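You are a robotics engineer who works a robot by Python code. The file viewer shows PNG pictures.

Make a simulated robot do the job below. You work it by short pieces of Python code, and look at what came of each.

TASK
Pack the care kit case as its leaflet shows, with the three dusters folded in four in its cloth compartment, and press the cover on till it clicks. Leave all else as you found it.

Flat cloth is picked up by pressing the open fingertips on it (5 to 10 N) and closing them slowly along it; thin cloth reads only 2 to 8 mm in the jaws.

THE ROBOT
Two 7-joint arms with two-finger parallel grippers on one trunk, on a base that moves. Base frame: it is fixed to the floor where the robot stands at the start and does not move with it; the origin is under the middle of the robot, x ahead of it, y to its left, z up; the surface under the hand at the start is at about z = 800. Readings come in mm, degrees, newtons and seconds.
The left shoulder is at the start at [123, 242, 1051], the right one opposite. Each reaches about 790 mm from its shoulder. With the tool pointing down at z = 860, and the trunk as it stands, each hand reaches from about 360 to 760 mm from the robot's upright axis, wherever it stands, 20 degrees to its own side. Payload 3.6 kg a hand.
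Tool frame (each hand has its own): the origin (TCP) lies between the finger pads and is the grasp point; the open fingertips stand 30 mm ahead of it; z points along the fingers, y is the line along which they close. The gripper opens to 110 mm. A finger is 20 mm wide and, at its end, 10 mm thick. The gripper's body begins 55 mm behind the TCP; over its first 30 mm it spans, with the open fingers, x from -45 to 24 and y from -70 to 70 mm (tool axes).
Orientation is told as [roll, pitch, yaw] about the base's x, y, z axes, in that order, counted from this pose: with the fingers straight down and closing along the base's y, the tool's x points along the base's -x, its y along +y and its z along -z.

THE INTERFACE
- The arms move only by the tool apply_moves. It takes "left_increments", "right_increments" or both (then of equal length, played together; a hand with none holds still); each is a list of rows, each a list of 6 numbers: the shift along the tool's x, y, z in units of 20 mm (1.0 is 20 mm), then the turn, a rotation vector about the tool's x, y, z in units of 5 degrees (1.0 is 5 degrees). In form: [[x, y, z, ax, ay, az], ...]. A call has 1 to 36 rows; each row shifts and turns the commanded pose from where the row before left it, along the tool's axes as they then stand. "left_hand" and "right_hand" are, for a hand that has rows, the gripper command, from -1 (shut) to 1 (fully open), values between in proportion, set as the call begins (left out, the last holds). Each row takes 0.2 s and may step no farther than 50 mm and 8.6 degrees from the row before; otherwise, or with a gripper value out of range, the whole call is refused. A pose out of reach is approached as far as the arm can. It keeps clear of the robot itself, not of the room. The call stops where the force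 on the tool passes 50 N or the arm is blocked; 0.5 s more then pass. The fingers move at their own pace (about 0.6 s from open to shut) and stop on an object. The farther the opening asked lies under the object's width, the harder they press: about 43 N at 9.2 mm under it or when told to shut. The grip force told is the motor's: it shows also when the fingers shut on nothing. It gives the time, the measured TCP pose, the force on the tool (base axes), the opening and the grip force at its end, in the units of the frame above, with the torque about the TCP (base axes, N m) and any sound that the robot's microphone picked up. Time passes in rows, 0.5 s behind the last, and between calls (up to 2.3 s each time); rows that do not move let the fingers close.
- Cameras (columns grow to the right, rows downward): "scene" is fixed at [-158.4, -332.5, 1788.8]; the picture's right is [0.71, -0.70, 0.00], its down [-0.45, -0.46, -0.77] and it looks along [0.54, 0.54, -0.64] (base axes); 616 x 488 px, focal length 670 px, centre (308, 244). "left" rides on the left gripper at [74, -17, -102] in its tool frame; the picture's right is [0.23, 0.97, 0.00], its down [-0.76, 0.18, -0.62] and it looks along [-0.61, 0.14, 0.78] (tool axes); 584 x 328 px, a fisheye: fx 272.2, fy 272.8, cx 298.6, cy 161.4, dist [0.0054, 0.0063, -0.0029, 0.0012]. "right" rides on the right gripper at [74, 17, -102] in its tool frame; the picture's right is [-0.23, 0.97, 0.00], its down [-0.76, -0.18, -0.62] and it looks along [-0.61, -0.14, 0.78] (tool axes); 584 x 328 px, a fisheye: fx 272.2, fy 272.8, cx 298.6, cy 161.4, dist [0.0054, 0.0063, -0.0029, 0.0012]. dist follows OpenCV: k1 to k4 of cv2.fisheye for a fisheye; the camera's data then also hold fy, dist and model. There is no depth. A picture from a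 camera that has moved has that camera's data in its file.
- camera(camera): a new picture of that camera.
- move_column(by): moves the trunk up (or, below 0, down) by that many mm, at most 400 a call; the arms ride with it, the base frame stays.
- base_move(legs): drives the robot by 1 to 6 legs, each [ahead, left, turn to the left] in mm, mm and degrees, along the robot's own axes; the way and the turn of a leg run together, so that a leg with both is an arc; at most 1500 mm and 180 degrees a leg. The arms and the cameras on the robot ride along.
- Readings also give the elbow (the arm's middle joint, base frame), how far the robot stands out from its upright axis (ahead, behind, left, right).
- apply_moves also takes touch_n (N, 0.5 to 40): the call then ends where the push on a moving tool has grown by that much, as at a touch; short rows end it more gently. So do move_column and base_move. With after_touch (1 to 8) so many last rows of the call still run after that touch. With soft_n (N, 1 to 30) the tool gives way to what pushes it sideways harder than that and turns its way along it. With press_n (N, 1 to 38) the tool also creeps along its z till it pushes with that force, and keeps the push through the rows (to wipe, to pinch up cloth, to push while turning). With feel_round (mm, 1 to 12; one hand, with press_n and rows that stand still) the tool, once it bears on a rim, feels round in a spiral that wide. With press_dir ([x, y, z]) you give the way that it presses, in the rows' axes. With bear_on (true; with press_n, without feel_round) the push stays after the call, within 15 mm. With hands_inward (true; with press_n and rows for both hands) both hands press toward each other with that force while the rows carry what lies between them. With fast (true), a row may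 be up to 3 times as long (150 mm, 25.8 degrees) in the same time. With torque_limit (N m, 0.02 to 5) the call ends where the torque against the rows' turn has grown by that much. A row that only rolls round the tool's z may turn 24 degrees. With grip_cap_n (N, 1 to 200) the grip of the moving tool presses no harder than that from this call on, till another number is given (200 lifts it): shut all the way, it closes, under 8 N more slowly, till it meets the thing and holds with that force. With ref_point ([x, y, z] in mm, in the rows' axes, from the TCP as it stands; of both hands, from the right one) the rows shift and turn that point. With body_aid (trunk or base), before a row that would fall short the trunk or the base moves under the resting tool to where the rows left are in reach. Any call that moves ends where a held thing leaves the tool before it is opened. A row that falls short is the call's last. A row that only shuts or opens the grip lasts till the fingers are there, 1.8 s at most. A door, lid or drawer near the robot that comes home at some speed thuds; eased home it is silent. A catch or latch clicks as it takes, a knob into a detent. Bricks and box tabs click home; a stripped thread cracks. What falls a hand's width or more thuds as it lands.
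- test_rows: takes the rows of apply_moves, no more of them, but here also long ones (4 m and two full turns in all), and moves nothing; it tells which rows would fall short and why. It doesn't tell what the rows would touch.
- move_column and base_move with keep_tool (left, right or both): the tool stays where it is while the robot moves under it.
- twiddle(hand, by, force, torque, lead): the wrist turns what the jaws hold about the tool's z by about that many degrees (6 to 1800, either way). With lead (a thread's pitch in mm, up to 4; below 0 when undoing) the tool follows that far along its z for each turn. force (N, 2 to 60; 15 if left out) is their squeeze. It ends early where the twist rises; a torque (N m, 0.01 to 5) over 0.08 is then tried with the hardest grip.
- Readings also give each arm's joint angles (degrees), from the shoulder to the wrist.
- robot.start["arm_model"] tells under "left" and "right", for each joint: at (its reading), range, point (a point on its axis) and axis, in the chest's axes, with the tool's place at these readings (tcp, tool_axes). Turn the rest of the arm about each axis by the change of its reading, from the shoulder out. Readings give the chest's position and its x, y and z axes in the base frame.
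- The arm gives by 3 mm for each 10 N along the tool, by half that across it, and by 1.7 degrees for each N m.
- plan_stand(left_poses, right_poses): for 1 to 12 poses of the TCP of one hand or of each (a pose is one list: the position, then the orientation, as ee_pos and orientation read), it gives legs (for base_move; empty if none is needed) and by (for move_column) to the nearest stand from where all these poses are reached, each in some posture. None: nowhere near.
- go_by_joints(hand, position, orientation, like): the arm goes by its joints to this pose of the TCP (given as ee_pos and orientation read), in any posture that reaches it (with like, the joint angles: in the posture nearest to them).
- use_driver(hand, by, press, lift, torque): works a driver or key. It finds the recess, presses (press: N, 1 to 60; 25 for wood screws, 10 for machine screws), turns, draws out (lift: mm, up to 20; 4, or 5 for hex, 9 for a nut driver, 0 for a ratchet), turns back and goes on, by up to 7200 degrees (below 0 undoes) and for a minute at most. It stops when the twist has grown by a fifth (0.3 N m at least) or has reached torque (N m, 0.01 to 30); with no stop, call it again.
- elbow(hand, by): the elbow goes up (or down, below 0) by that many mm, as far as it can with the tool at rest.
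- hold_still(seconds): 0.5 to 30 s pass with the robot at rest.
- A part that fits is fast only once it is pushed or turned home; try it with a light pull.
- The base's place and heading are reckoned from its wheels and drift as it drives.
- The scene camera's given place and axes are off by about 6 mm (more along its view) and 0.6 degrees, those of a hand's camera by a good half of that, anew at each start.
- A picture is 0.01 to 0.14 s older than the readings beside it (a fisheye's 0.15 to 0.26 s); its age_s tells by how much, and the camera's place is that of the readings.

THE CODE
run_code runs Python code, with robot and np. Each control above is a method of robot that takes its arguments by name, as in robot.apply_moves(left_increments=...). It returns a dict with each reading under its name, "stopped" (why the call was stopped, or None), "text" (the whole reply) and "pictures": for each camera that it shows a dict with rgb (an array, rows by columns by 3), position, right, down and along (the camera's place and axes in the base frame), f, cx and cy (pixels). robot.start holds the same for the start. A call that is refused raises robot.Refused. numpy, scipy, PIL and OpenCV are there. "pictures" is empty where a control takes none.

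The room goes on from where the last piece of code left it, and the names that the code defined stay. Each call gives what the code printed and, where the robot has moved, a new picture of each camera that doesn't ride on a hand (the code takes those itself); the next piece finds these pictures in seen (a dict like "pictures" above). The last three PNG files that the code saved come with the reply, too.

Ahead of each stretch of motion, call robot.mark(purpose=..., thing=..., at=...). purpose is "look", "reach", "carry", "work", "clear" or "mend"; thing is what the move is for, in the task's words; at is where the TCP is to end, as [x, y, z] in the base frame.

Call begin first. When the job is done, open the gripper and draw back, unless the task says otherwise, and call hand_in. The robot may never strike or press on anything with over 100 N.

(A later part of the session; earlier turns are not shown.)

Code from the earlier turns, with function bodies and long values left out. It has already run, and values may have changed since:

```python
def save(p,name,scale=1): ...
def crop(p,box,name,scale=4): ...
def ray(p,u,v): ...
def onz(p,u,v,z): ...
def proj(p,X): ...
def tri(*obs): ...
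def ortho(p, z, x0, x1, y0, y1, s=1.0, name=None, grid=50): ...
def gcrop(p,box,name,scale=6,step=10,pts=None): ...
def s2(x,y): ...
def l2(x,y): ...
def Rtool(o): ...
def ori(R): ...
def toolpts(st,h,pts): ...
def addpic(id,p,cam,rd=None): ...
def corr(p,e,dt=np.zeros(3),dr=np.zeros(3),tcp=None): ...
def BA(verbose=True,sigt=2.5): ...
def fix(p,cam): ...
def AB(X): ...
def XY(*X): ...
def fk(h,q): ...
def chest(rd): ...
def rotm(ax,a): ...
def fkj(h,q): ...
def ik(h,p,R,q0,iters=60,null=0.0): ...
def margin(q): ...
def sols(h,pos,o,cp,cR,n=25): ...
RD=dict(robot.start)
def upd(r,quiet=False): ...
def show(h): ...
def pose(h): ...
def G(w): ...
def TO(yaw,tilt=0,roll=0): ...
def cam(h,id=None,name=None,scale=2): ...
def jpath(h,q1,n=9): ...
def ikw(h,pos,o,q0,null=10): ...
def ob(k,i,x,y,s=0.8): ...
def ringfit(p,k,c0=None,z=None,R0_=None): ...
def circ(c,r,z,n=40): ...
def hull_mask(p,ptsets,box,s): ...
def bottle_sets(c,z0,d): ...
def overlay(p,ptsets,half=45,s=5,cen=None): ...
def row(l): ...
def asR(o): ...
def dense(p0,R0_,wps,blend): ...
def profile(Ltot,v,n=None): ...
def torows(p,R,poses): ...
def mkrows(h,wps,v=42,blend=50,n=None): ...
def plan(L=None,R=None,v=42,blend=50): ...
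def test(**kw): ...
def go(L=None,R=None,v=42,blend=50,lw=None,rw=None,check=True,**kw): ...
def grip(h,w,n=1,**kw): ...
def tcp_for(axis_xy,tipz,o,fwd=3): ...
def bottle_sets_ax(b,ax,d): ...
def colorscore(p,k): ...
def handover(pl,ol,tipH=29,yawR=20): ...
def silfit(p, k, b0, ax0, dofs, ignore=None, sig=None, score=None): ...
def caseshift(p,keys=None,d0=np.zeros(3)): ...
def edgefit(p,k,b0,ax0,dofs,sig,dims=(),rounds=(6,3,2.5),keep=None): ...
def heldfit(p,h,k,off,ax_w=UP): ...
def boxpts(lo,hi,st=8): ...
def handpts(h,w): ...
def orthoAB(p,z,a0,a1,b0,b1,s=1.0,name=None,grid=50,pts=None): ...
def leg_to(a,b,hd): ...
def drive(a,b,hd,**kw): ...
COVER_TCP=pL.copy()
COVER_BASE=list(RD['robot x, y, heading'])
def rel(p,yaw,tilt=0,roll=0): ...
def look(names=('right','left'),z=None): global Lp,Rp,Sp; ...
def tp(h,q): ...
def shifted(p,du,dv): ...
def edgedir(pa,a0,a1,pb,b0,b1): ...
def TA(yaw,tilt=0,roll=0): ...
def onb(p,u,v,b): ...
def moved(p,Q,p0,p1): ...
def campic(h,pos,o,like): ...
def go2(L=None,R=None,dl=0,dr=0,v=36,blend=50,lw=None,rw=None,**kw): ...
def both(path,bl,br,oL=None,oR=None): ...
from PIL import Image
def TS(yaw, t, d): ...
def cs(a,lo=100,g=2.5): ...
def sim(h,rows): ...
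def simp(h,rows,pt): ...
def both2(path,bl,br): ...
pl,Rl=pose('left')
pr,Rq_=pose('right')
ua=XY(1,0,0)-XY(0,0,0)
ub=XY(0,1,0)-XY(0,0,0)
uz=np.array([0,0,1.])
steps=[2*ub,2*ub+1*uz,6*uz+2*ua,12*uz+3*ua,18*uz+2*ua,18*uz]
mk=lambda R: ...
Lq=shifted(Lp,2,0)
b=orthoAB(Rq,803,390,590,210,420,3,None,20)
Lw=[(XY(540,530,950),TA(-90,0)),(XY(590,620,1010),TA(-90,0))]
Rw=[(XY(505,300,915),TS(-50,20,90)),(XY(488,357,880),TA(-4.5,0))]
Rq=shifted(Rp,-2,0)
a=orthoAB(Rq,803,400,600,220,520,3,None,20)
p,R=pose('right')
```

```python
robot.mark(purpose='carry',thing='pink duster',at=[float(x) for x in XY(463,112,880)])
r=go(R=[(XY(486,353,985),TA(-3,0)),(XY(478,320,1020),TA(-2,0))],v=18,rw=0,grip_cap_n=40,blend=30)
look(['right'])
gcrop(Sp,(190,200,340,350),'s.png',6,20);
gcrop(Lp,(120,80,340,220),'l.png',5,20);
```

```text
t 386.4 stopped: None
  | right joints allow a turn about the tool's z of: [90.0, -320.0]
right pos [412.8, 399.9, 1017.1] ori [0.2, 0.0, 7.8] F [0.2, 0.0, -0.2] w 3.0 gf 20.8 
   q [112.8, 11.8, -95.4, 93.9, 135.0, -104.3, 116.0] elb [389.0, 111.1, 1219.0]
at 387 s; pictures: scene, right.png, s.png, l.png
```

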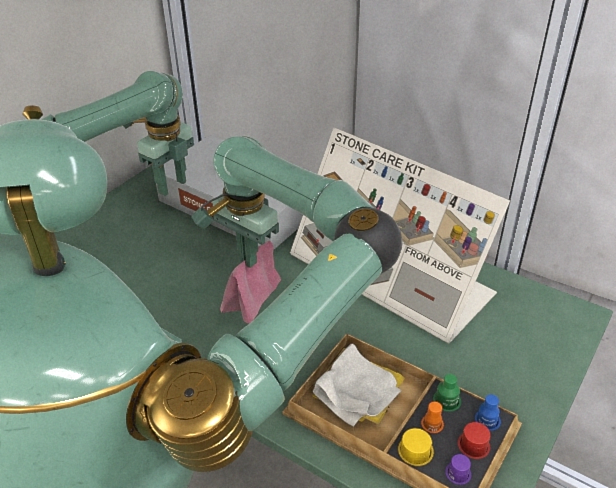

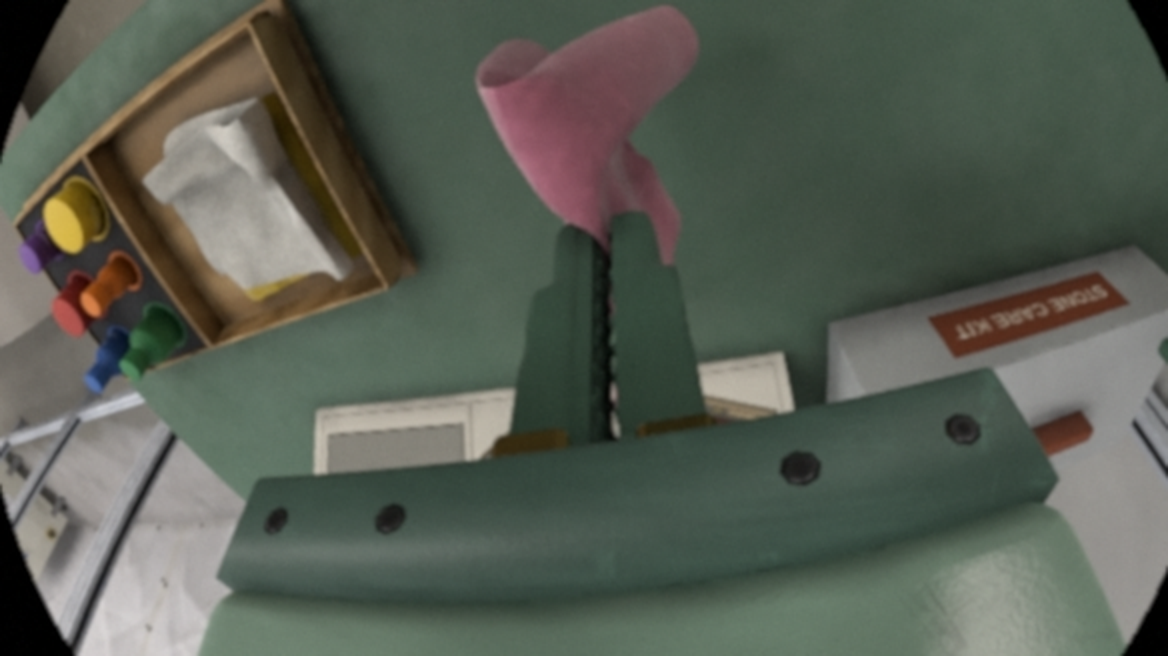

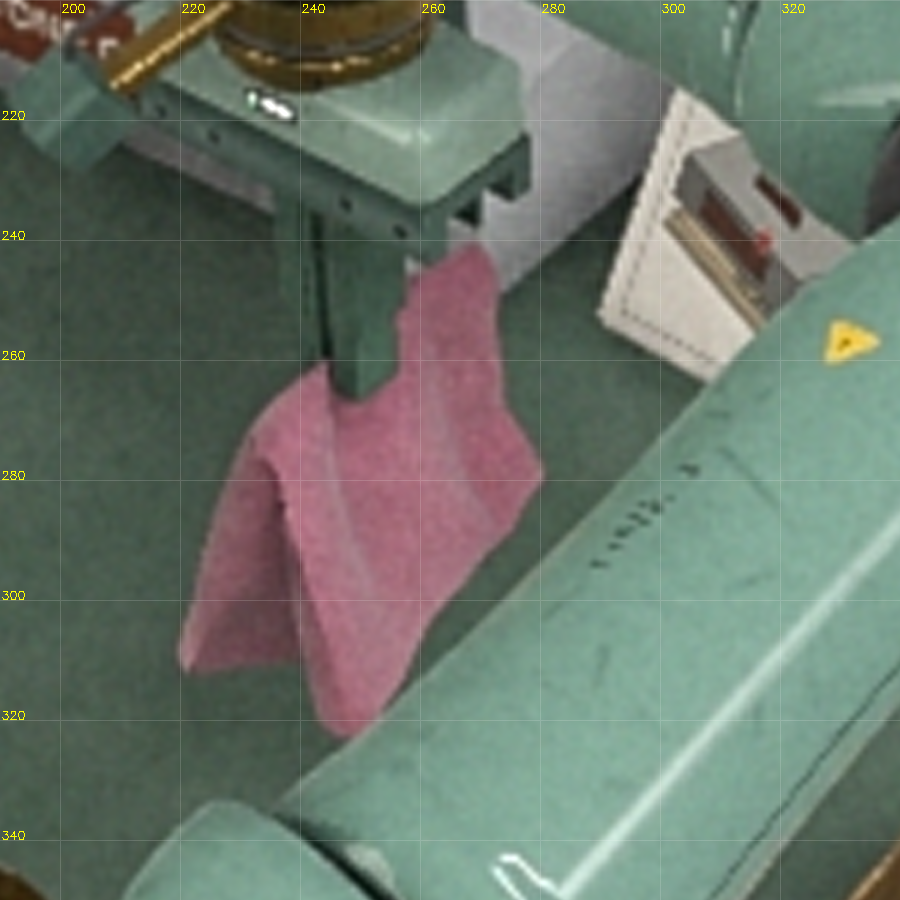

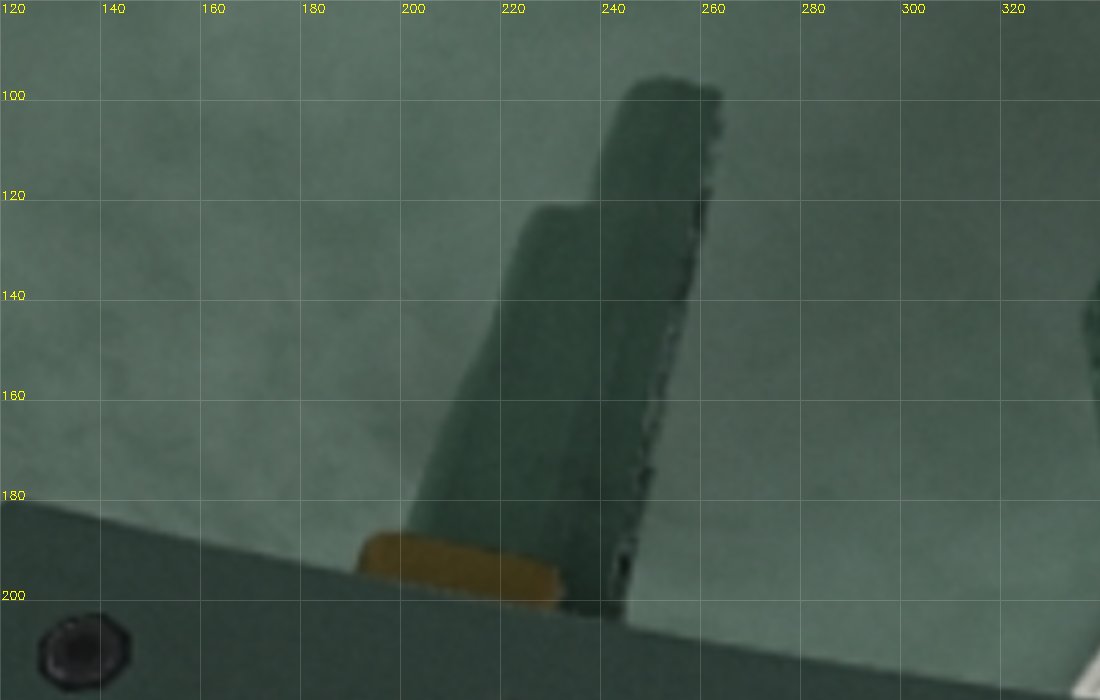

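```python
Sq=shifted(Sp,3,1); Rq=shifted(Rp,-2,0)
for n,s_,r_ in [('w farleft',(352,344),(174,137.5)),('w nearright top',(368,413),(71.5,90)),('w farright2',(400,390),(110,134)),('w nearleft top',(316,383),(119,60)),('p +b near',(221,311),(338,8)),('p -b near',(247,322),(243,32)),('p -b far',(280,279),(300,125))]:
    X,e=tri((Sq,*s_),(Rq,*r_)); print(n,AB(X),np.round(e,1))
print(AB(pose('right')[0]))
for t in (25,35):
    o=TS(0,t,-90); print(t,np.round(o))
    test(R=[(XY(465,150,1030),TS(0,t*0.6,-90)),(XY(463,20,1015),o),(XY(463,25,975),o),(XY(463,75,935),o),(XY(463,115,895),o),(XY(463,128,872),o)])
```

```text
w farleft [535.1 134.4 834.1] [0.4 0.4]
w nearright top [411.9  25.5 842.1] [1.4 1.4]
w farright2 [504.6  13.5 813. ] [0.4 0.4]
w nearleft top [411.3 131.1 849.9] [2. 2.]
p +b near [436.2 365.7 876.7] [3.1 3.2]
p -b near [427.9 289.8 900.6] [6.4 6.4]
p -b far [530.9 304.1 910.2] [7.9 7.9]
[ 477.7  319.6 1017.1]
25 [-25.   0.  10.]
14 rows: every row is in reach
35 [-35.   0.  10.]
14 rows: every row is in reach
at 387 s; pictures: scene
```

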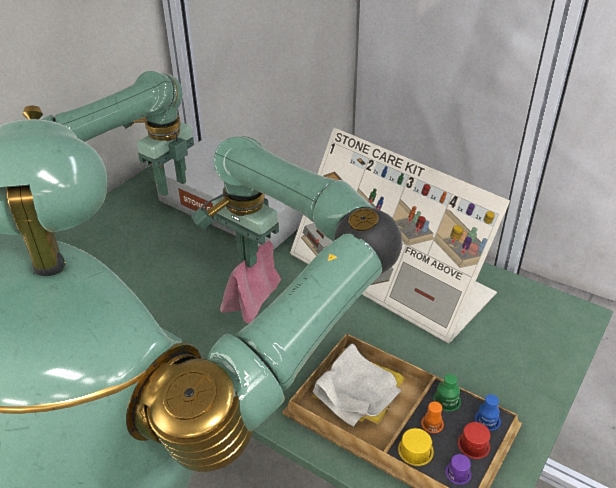

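```python
oD=TS(0,30,-90)
r=go(R=[(XY(467,150,1030),TS(0,18,-90)),(XY(463,25,1015),oD)],v=32,blend=50)
look(['right'])
print(AB(RD['right_elbow']))
gcrop(Sp,(290,270,450,430),'s.png',6,20);
```

```text
t 389.6 stopped: None
  | right joints allow a turn about the tool's z of: [80.0, -310.0]
right pos [452.3, 107.1, 1015.9] ori [-29.9, 0.2, 10.5] F [0.4, -0.1, -0.4] w 3.0 gf 20.5 
   q [125.0, 44.5, -115.3, 115.9, 137.8, -130.2, 112.4] elb [337.9, -65.0, 1244.1]
[ 320.8 -124.4 1244.1]
at 391 s; pictures: scene, right.png, s.png
```

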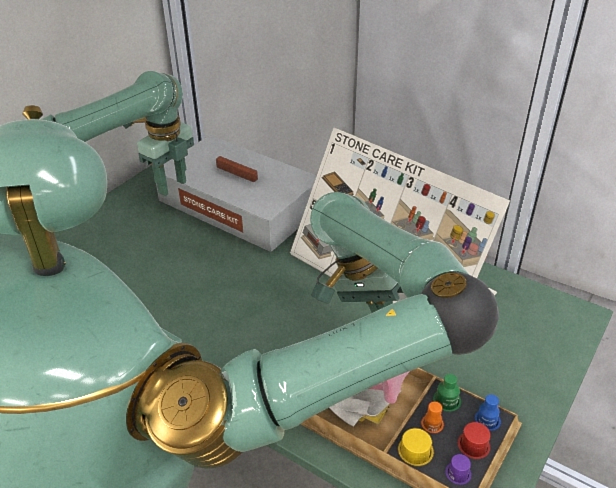

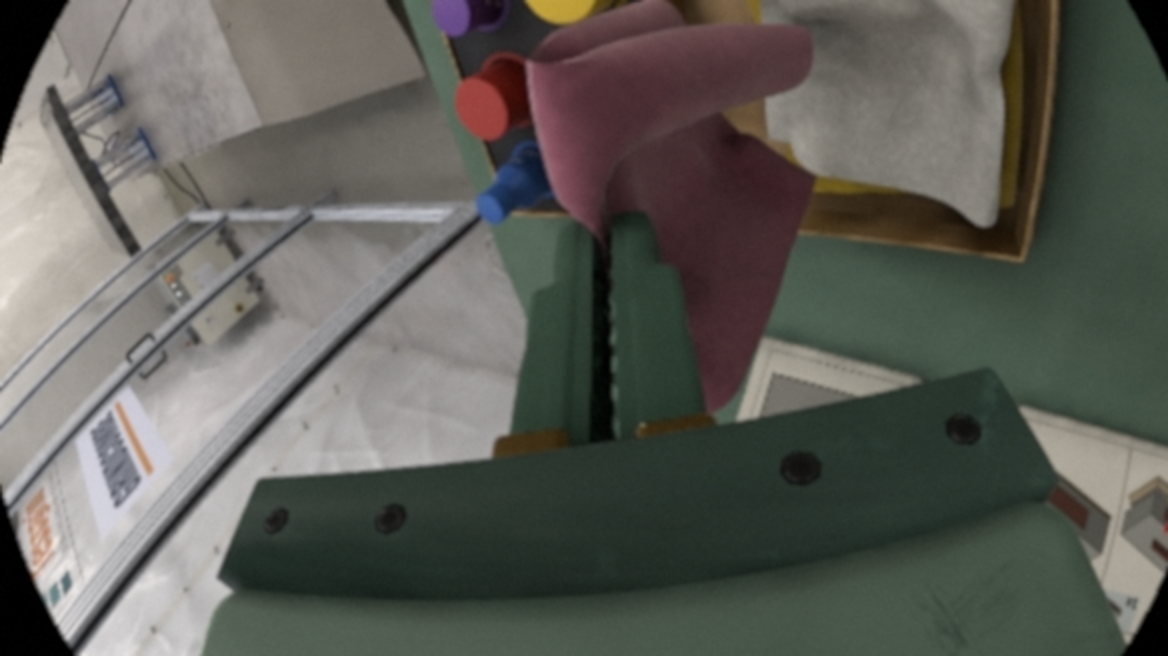

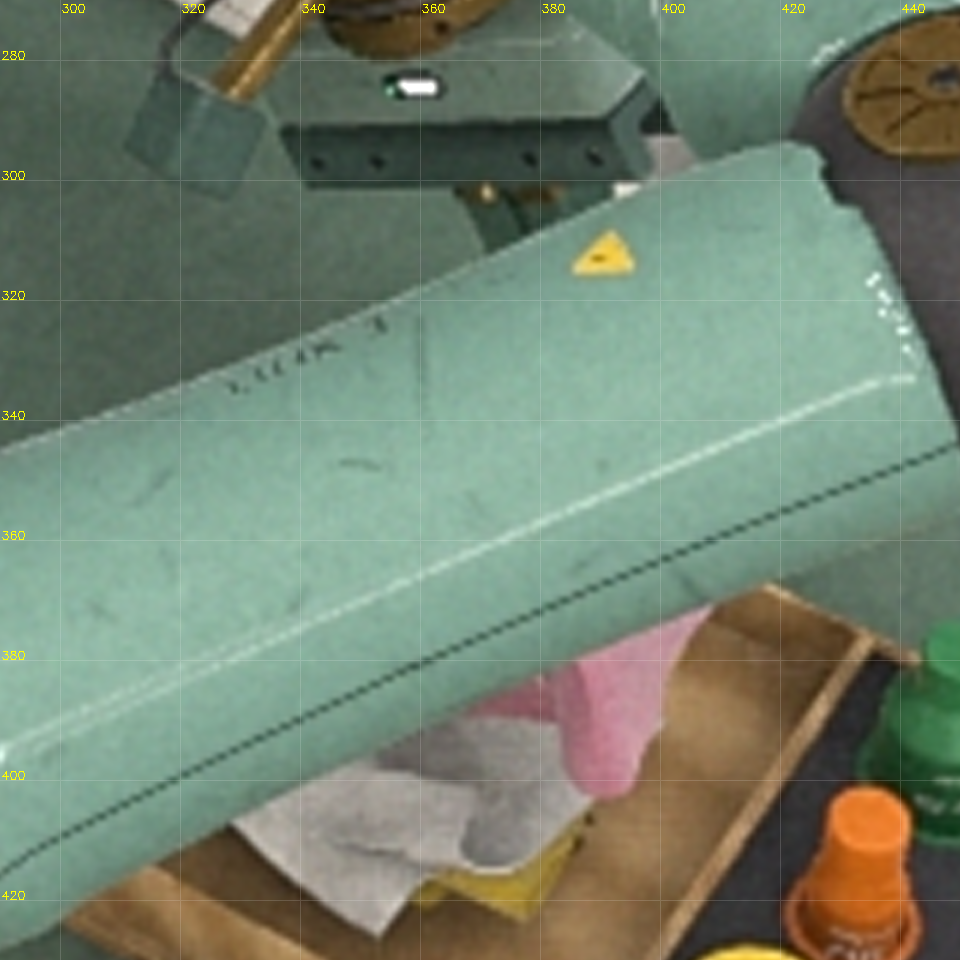

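```python
Rq=shifted(Rp,-2,0)
for n,uv,z in [('+b near',(810,50),878),('+b far',(813,177),885),('+b mid',(725,117),885),('-b near',(670,5),905),('ridge far',(715,410),985),('ridge near',(528,65),975)]:
    print(n,AB(onz(Rq,uv[0]/2,uv[1]/2,z)))
```

```text
+b near [439.3  46.8 878. ]
+b far [491.4  46.2 885. ]
+b mid [466.  10. 885.]
-b near [414.4   3.  905. ]
ridge far [528.2  33.8 985. ]
ridge near [416.2 -10.7 975. ]
at 391 s; pictures: none, as the robot has not moved
```

```python
P=[(463,-8,992),(463,-10,953),(463,12,942),(463,58,920),(463,102,892),(463,130,869)]
r=go(R=[(XY(*q),oD) for q in P],v=14,blend=12)
look(['right'])
gcrop(Sp,(290,290,450,450),'s.png',6,20);
```

```text
t 395.8 stopped: None
  | right joints allow a turn about the tool's z of: [70.0, -320.0]
right pos [432.8, 211.3, 868.4] ori [-30.2, 0.1, 10.5] F [0.2, -0.2, 0.0] w 3.0 gf 20.8 
   q [102.1, 24.3, -114.7, 105.3, 120.8, -118.7, 121.9] elb [393.1, 41.0, 1150.2]
at 396 s; pictures: scene, right.png, s.png
```

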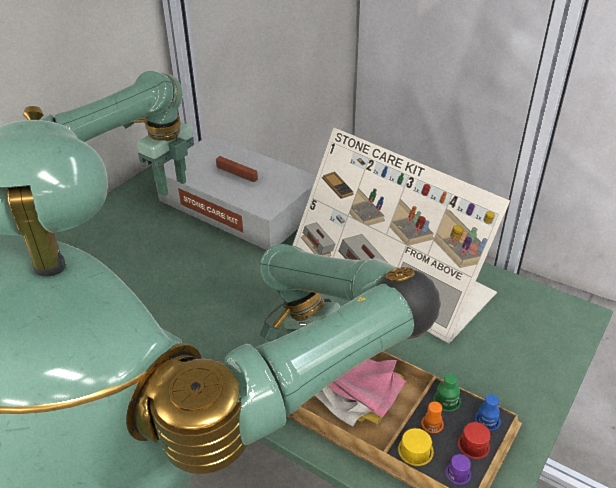

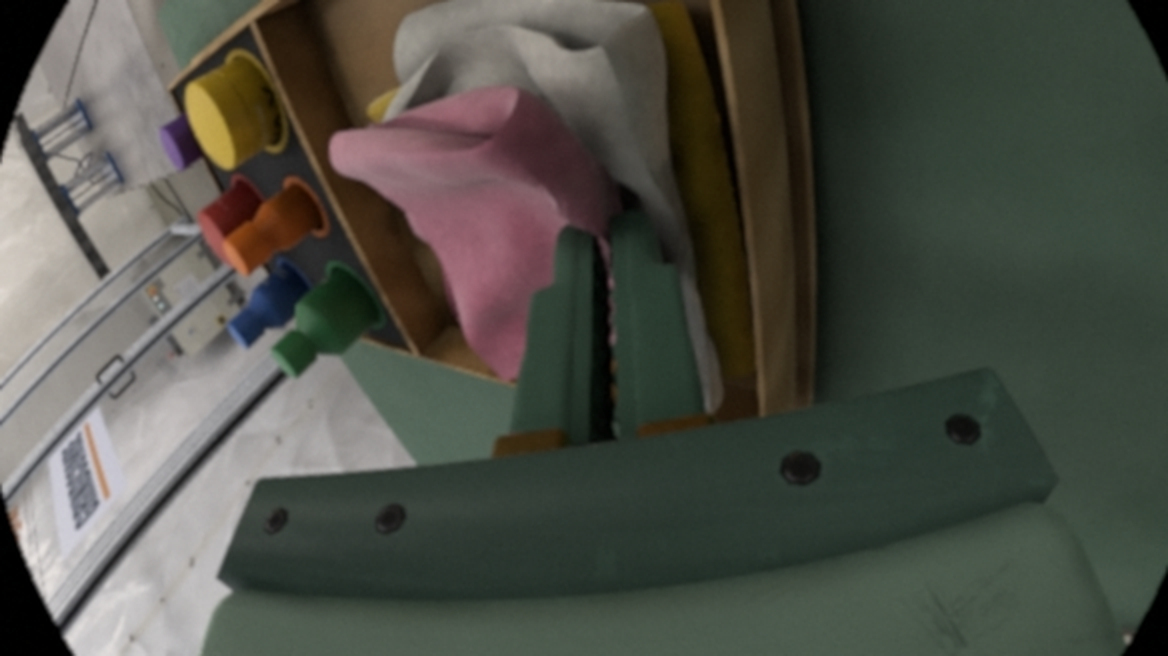

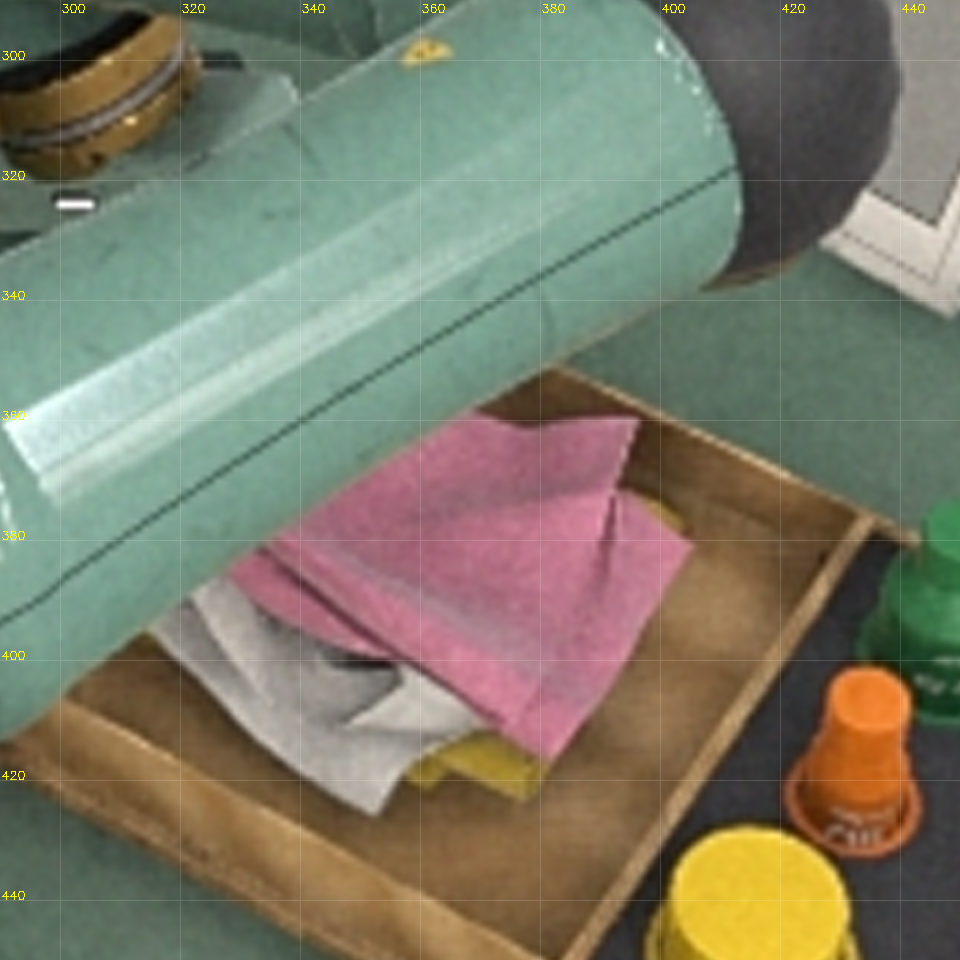

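```python
p,R=pose('right')
r=go(R=[(XY(463,138,864),oD)],v=10)
robot.mark(purpose='clear',thing='pink duster',at=[float(x) for x in XY(440,130,990)])
r=go2(R=[(XY(463,158,897),oD),(XY(445,140,990),TA(0,0))],dr=2,v=22,rw=24,blend=25,grip_cap_n=200)
look(['right'])
Rq=shifted(Rp,-2,0)
orthoAB(Rq,830,360,570,-50,170,4,'o.png',20);
gcrop(Sp,(290,290,450,450),'s.png',6,20);
```

```text
t 396.3 stopped: None
  | right joints allow a turn about the tool's z of: [70.0, -320.0]
right pos [430.8, 218.3, 864.4] ori [-30.0, -0.2, 10.0] F [0.7, 0.0, 0.2] w 3.0 gf 20.7 
   q [101.6, 23.1, -114.8, 104.5, 120.6, -118.2, 122.7] elb [394.0, 48.0, 1147.9]
t 400.0 stopped: None
  | right joints allow a turn about the tool's z of: [100.0, -310.0]
right pos [412.3, 217.2, 989.3] ori [-0.1, -0.1, 10.7] F [0.6, 0.0, -0.1] w 24.0 gf 0.1 
   q [108.1, 45.7, -94.2, 119.9, 129.6, -107.5, 107.5] elb [352.1, -66.0, 1184.0]
at 400 s; pictures: scene, right.png, o.png, s.png
```

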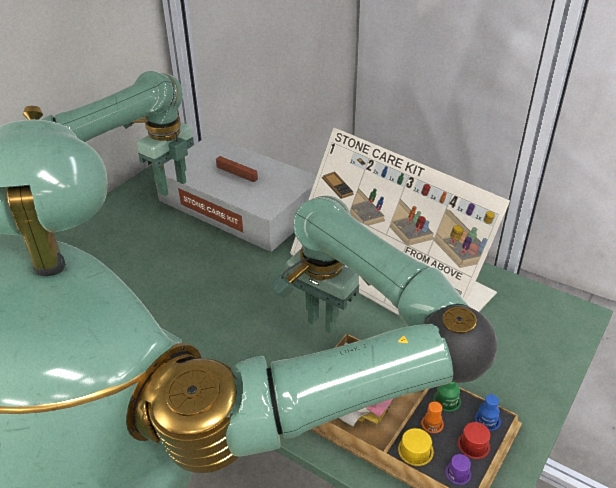

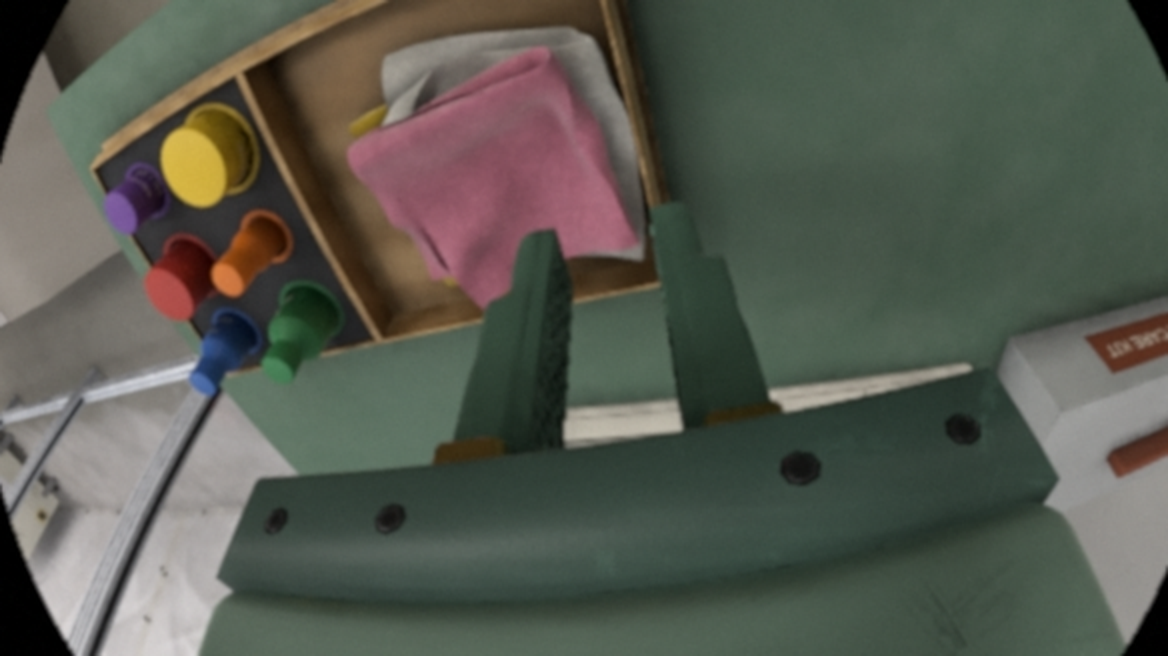

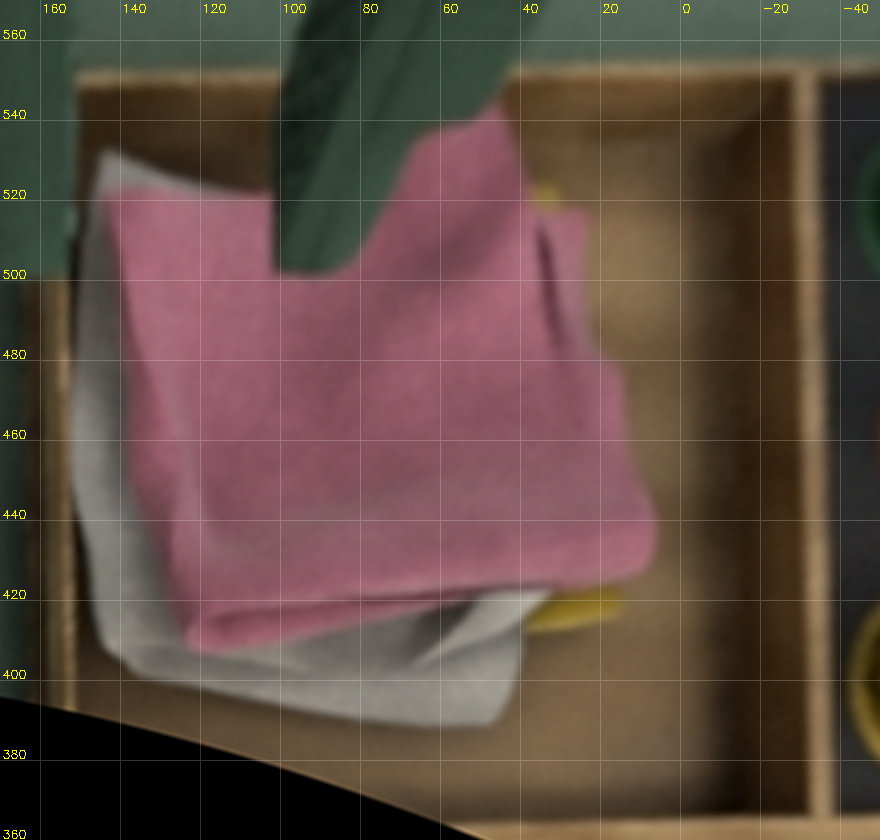

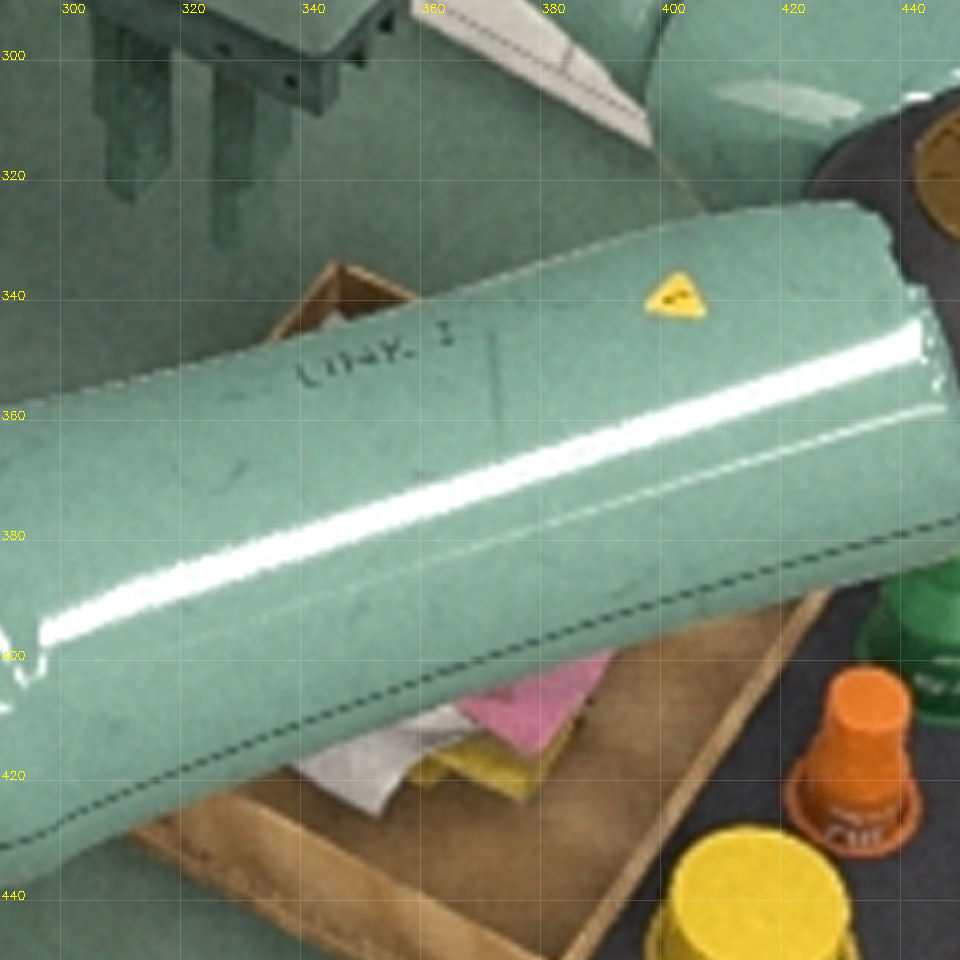

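```python
addpic if 0 else None
Rp_case1=Rp
Lw=[(XY(580,745,1020),TA(-72,0))]
Rw=[(XY(380,0,1030),TA(15,8)),(XY(285,-190,1020),TA(45,20))]
robot.mark(purpose='reach',thing='cover',at=[float(x) for x in COVER_TCP])
r=go(L=Lw,R=Rw,v=40,rw=100)
print(AB(RD['left_elbow']),AB(RD['right_elbow']))
look(['left','right'])
gcrop(Sp,(270,320,540,488),'s.png',5,20);
```

```text
t 402.9 stopped: None
  | left joints allow a turn about the tool's z of: [180.0, -190.0]
  | right joints allow a turn about the tool's z of: [230.0, -200.0]
left pos [436.8, 836.8, 1019.5] ori [0.4, 0.1, -61.7] F [0.0, -0.5, -0.5] w 43.8 gf 0.0 
   q [93.7, 55.5, -68.6, 74.2, 129.3, -131.2, -6.9] elb [154.0, 842.1, 1142.1]
right pos [313.0, -136.3, 1020.0] ori [0.3, -20.0, 54.7] F [0.5, -0.1, -0.2] w 100.5 gf 0.0 
   q [119.1, 121.9, -90.7, 121.5, 142.1, -115.4, -4.1] elb [1.0, -205.9, 1107.9]
[ 302.1  801.  1142.1] [ -35.8 -202.8 1107.9]
at 403 s; pictures: scene, left.png, right.png, s.png
```

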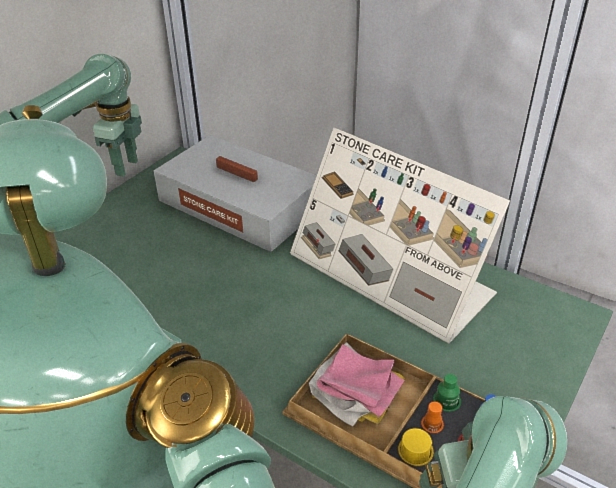

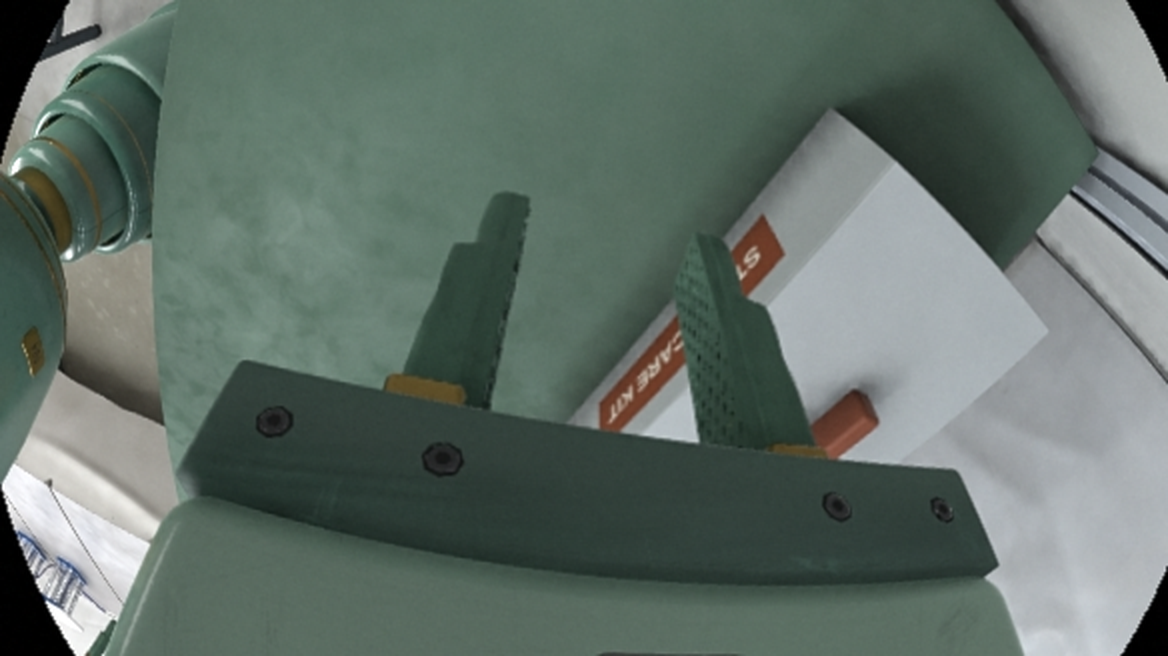

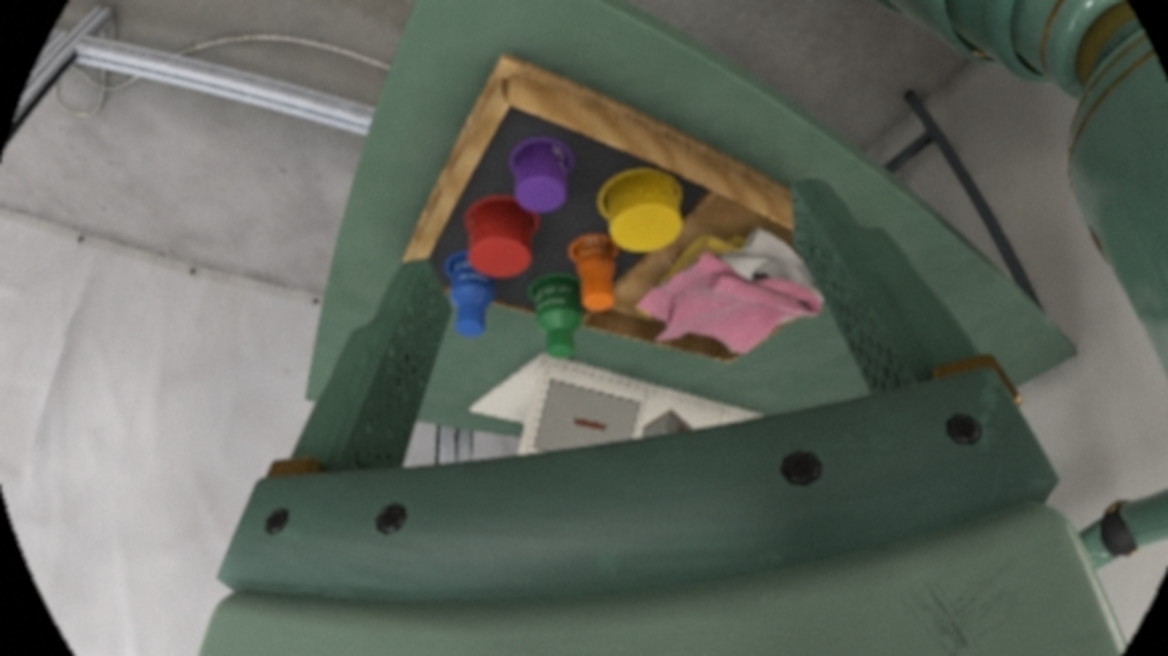

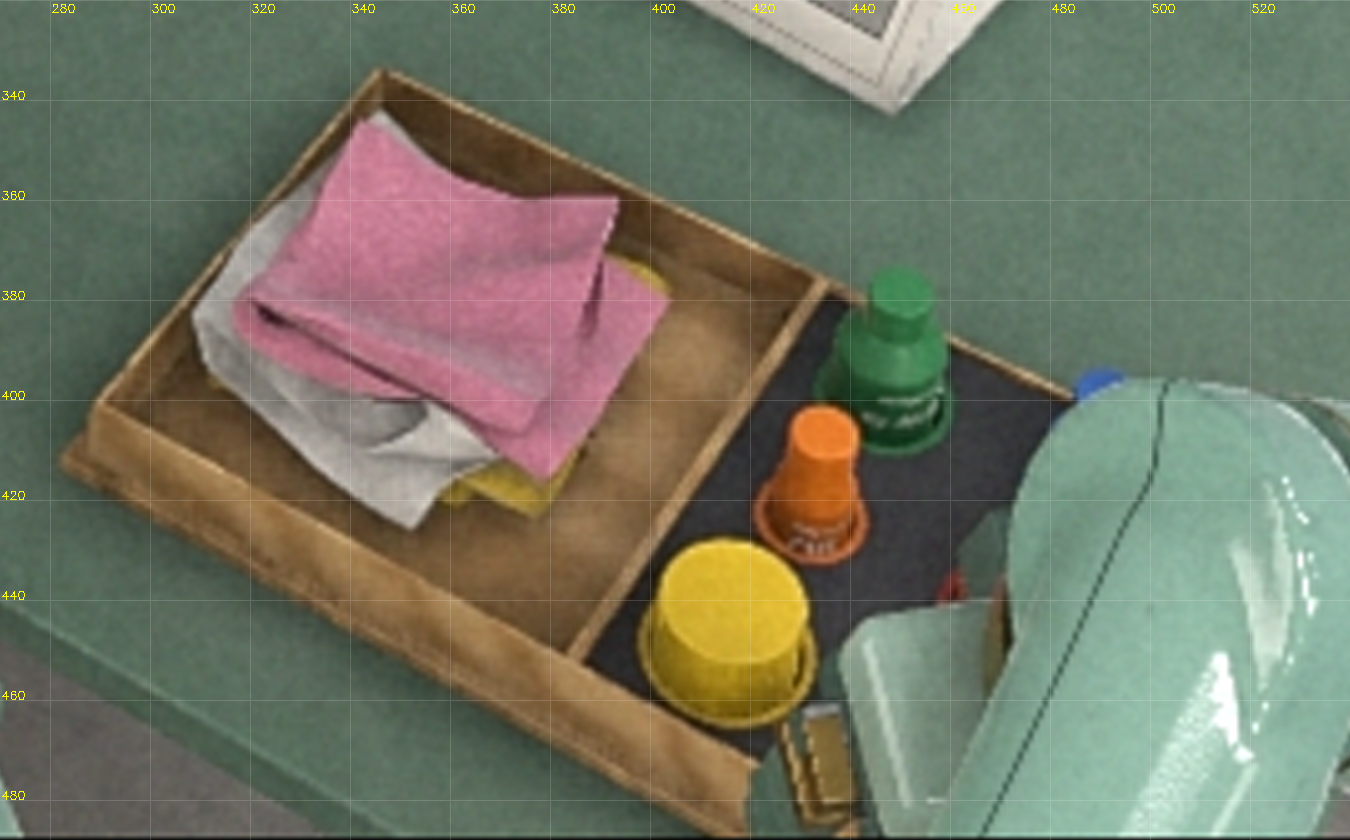

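```python
print(COVER_TCP,COVER_BASE)
Rp_case2=Rp; Sp_case2=Sp; Lp_cov=Lp
print('stand leg',AB(onz(Rp,455,47,0)),AB(onz(Rp,520,155,0)),AB(onz(Rp,443,83,0)))
gcrop(Rp,(195,15,410,190),'r.png',6,20);
gcrop(Rp_case1,(35,0,345,200),'r1.png',4,20);
gcrop(Sp,(145,125,325,260),'s.png',7,20);
```

```text
[681.7 769.1 919.4] [7.4, 396.2, -13.2]
stand leg [302.1 915.    0. ] [ 498.8 2952.     0. ] [ 514. 1085.    0.]
at 403 s; pictures: r.png, r1.png, s.png
```

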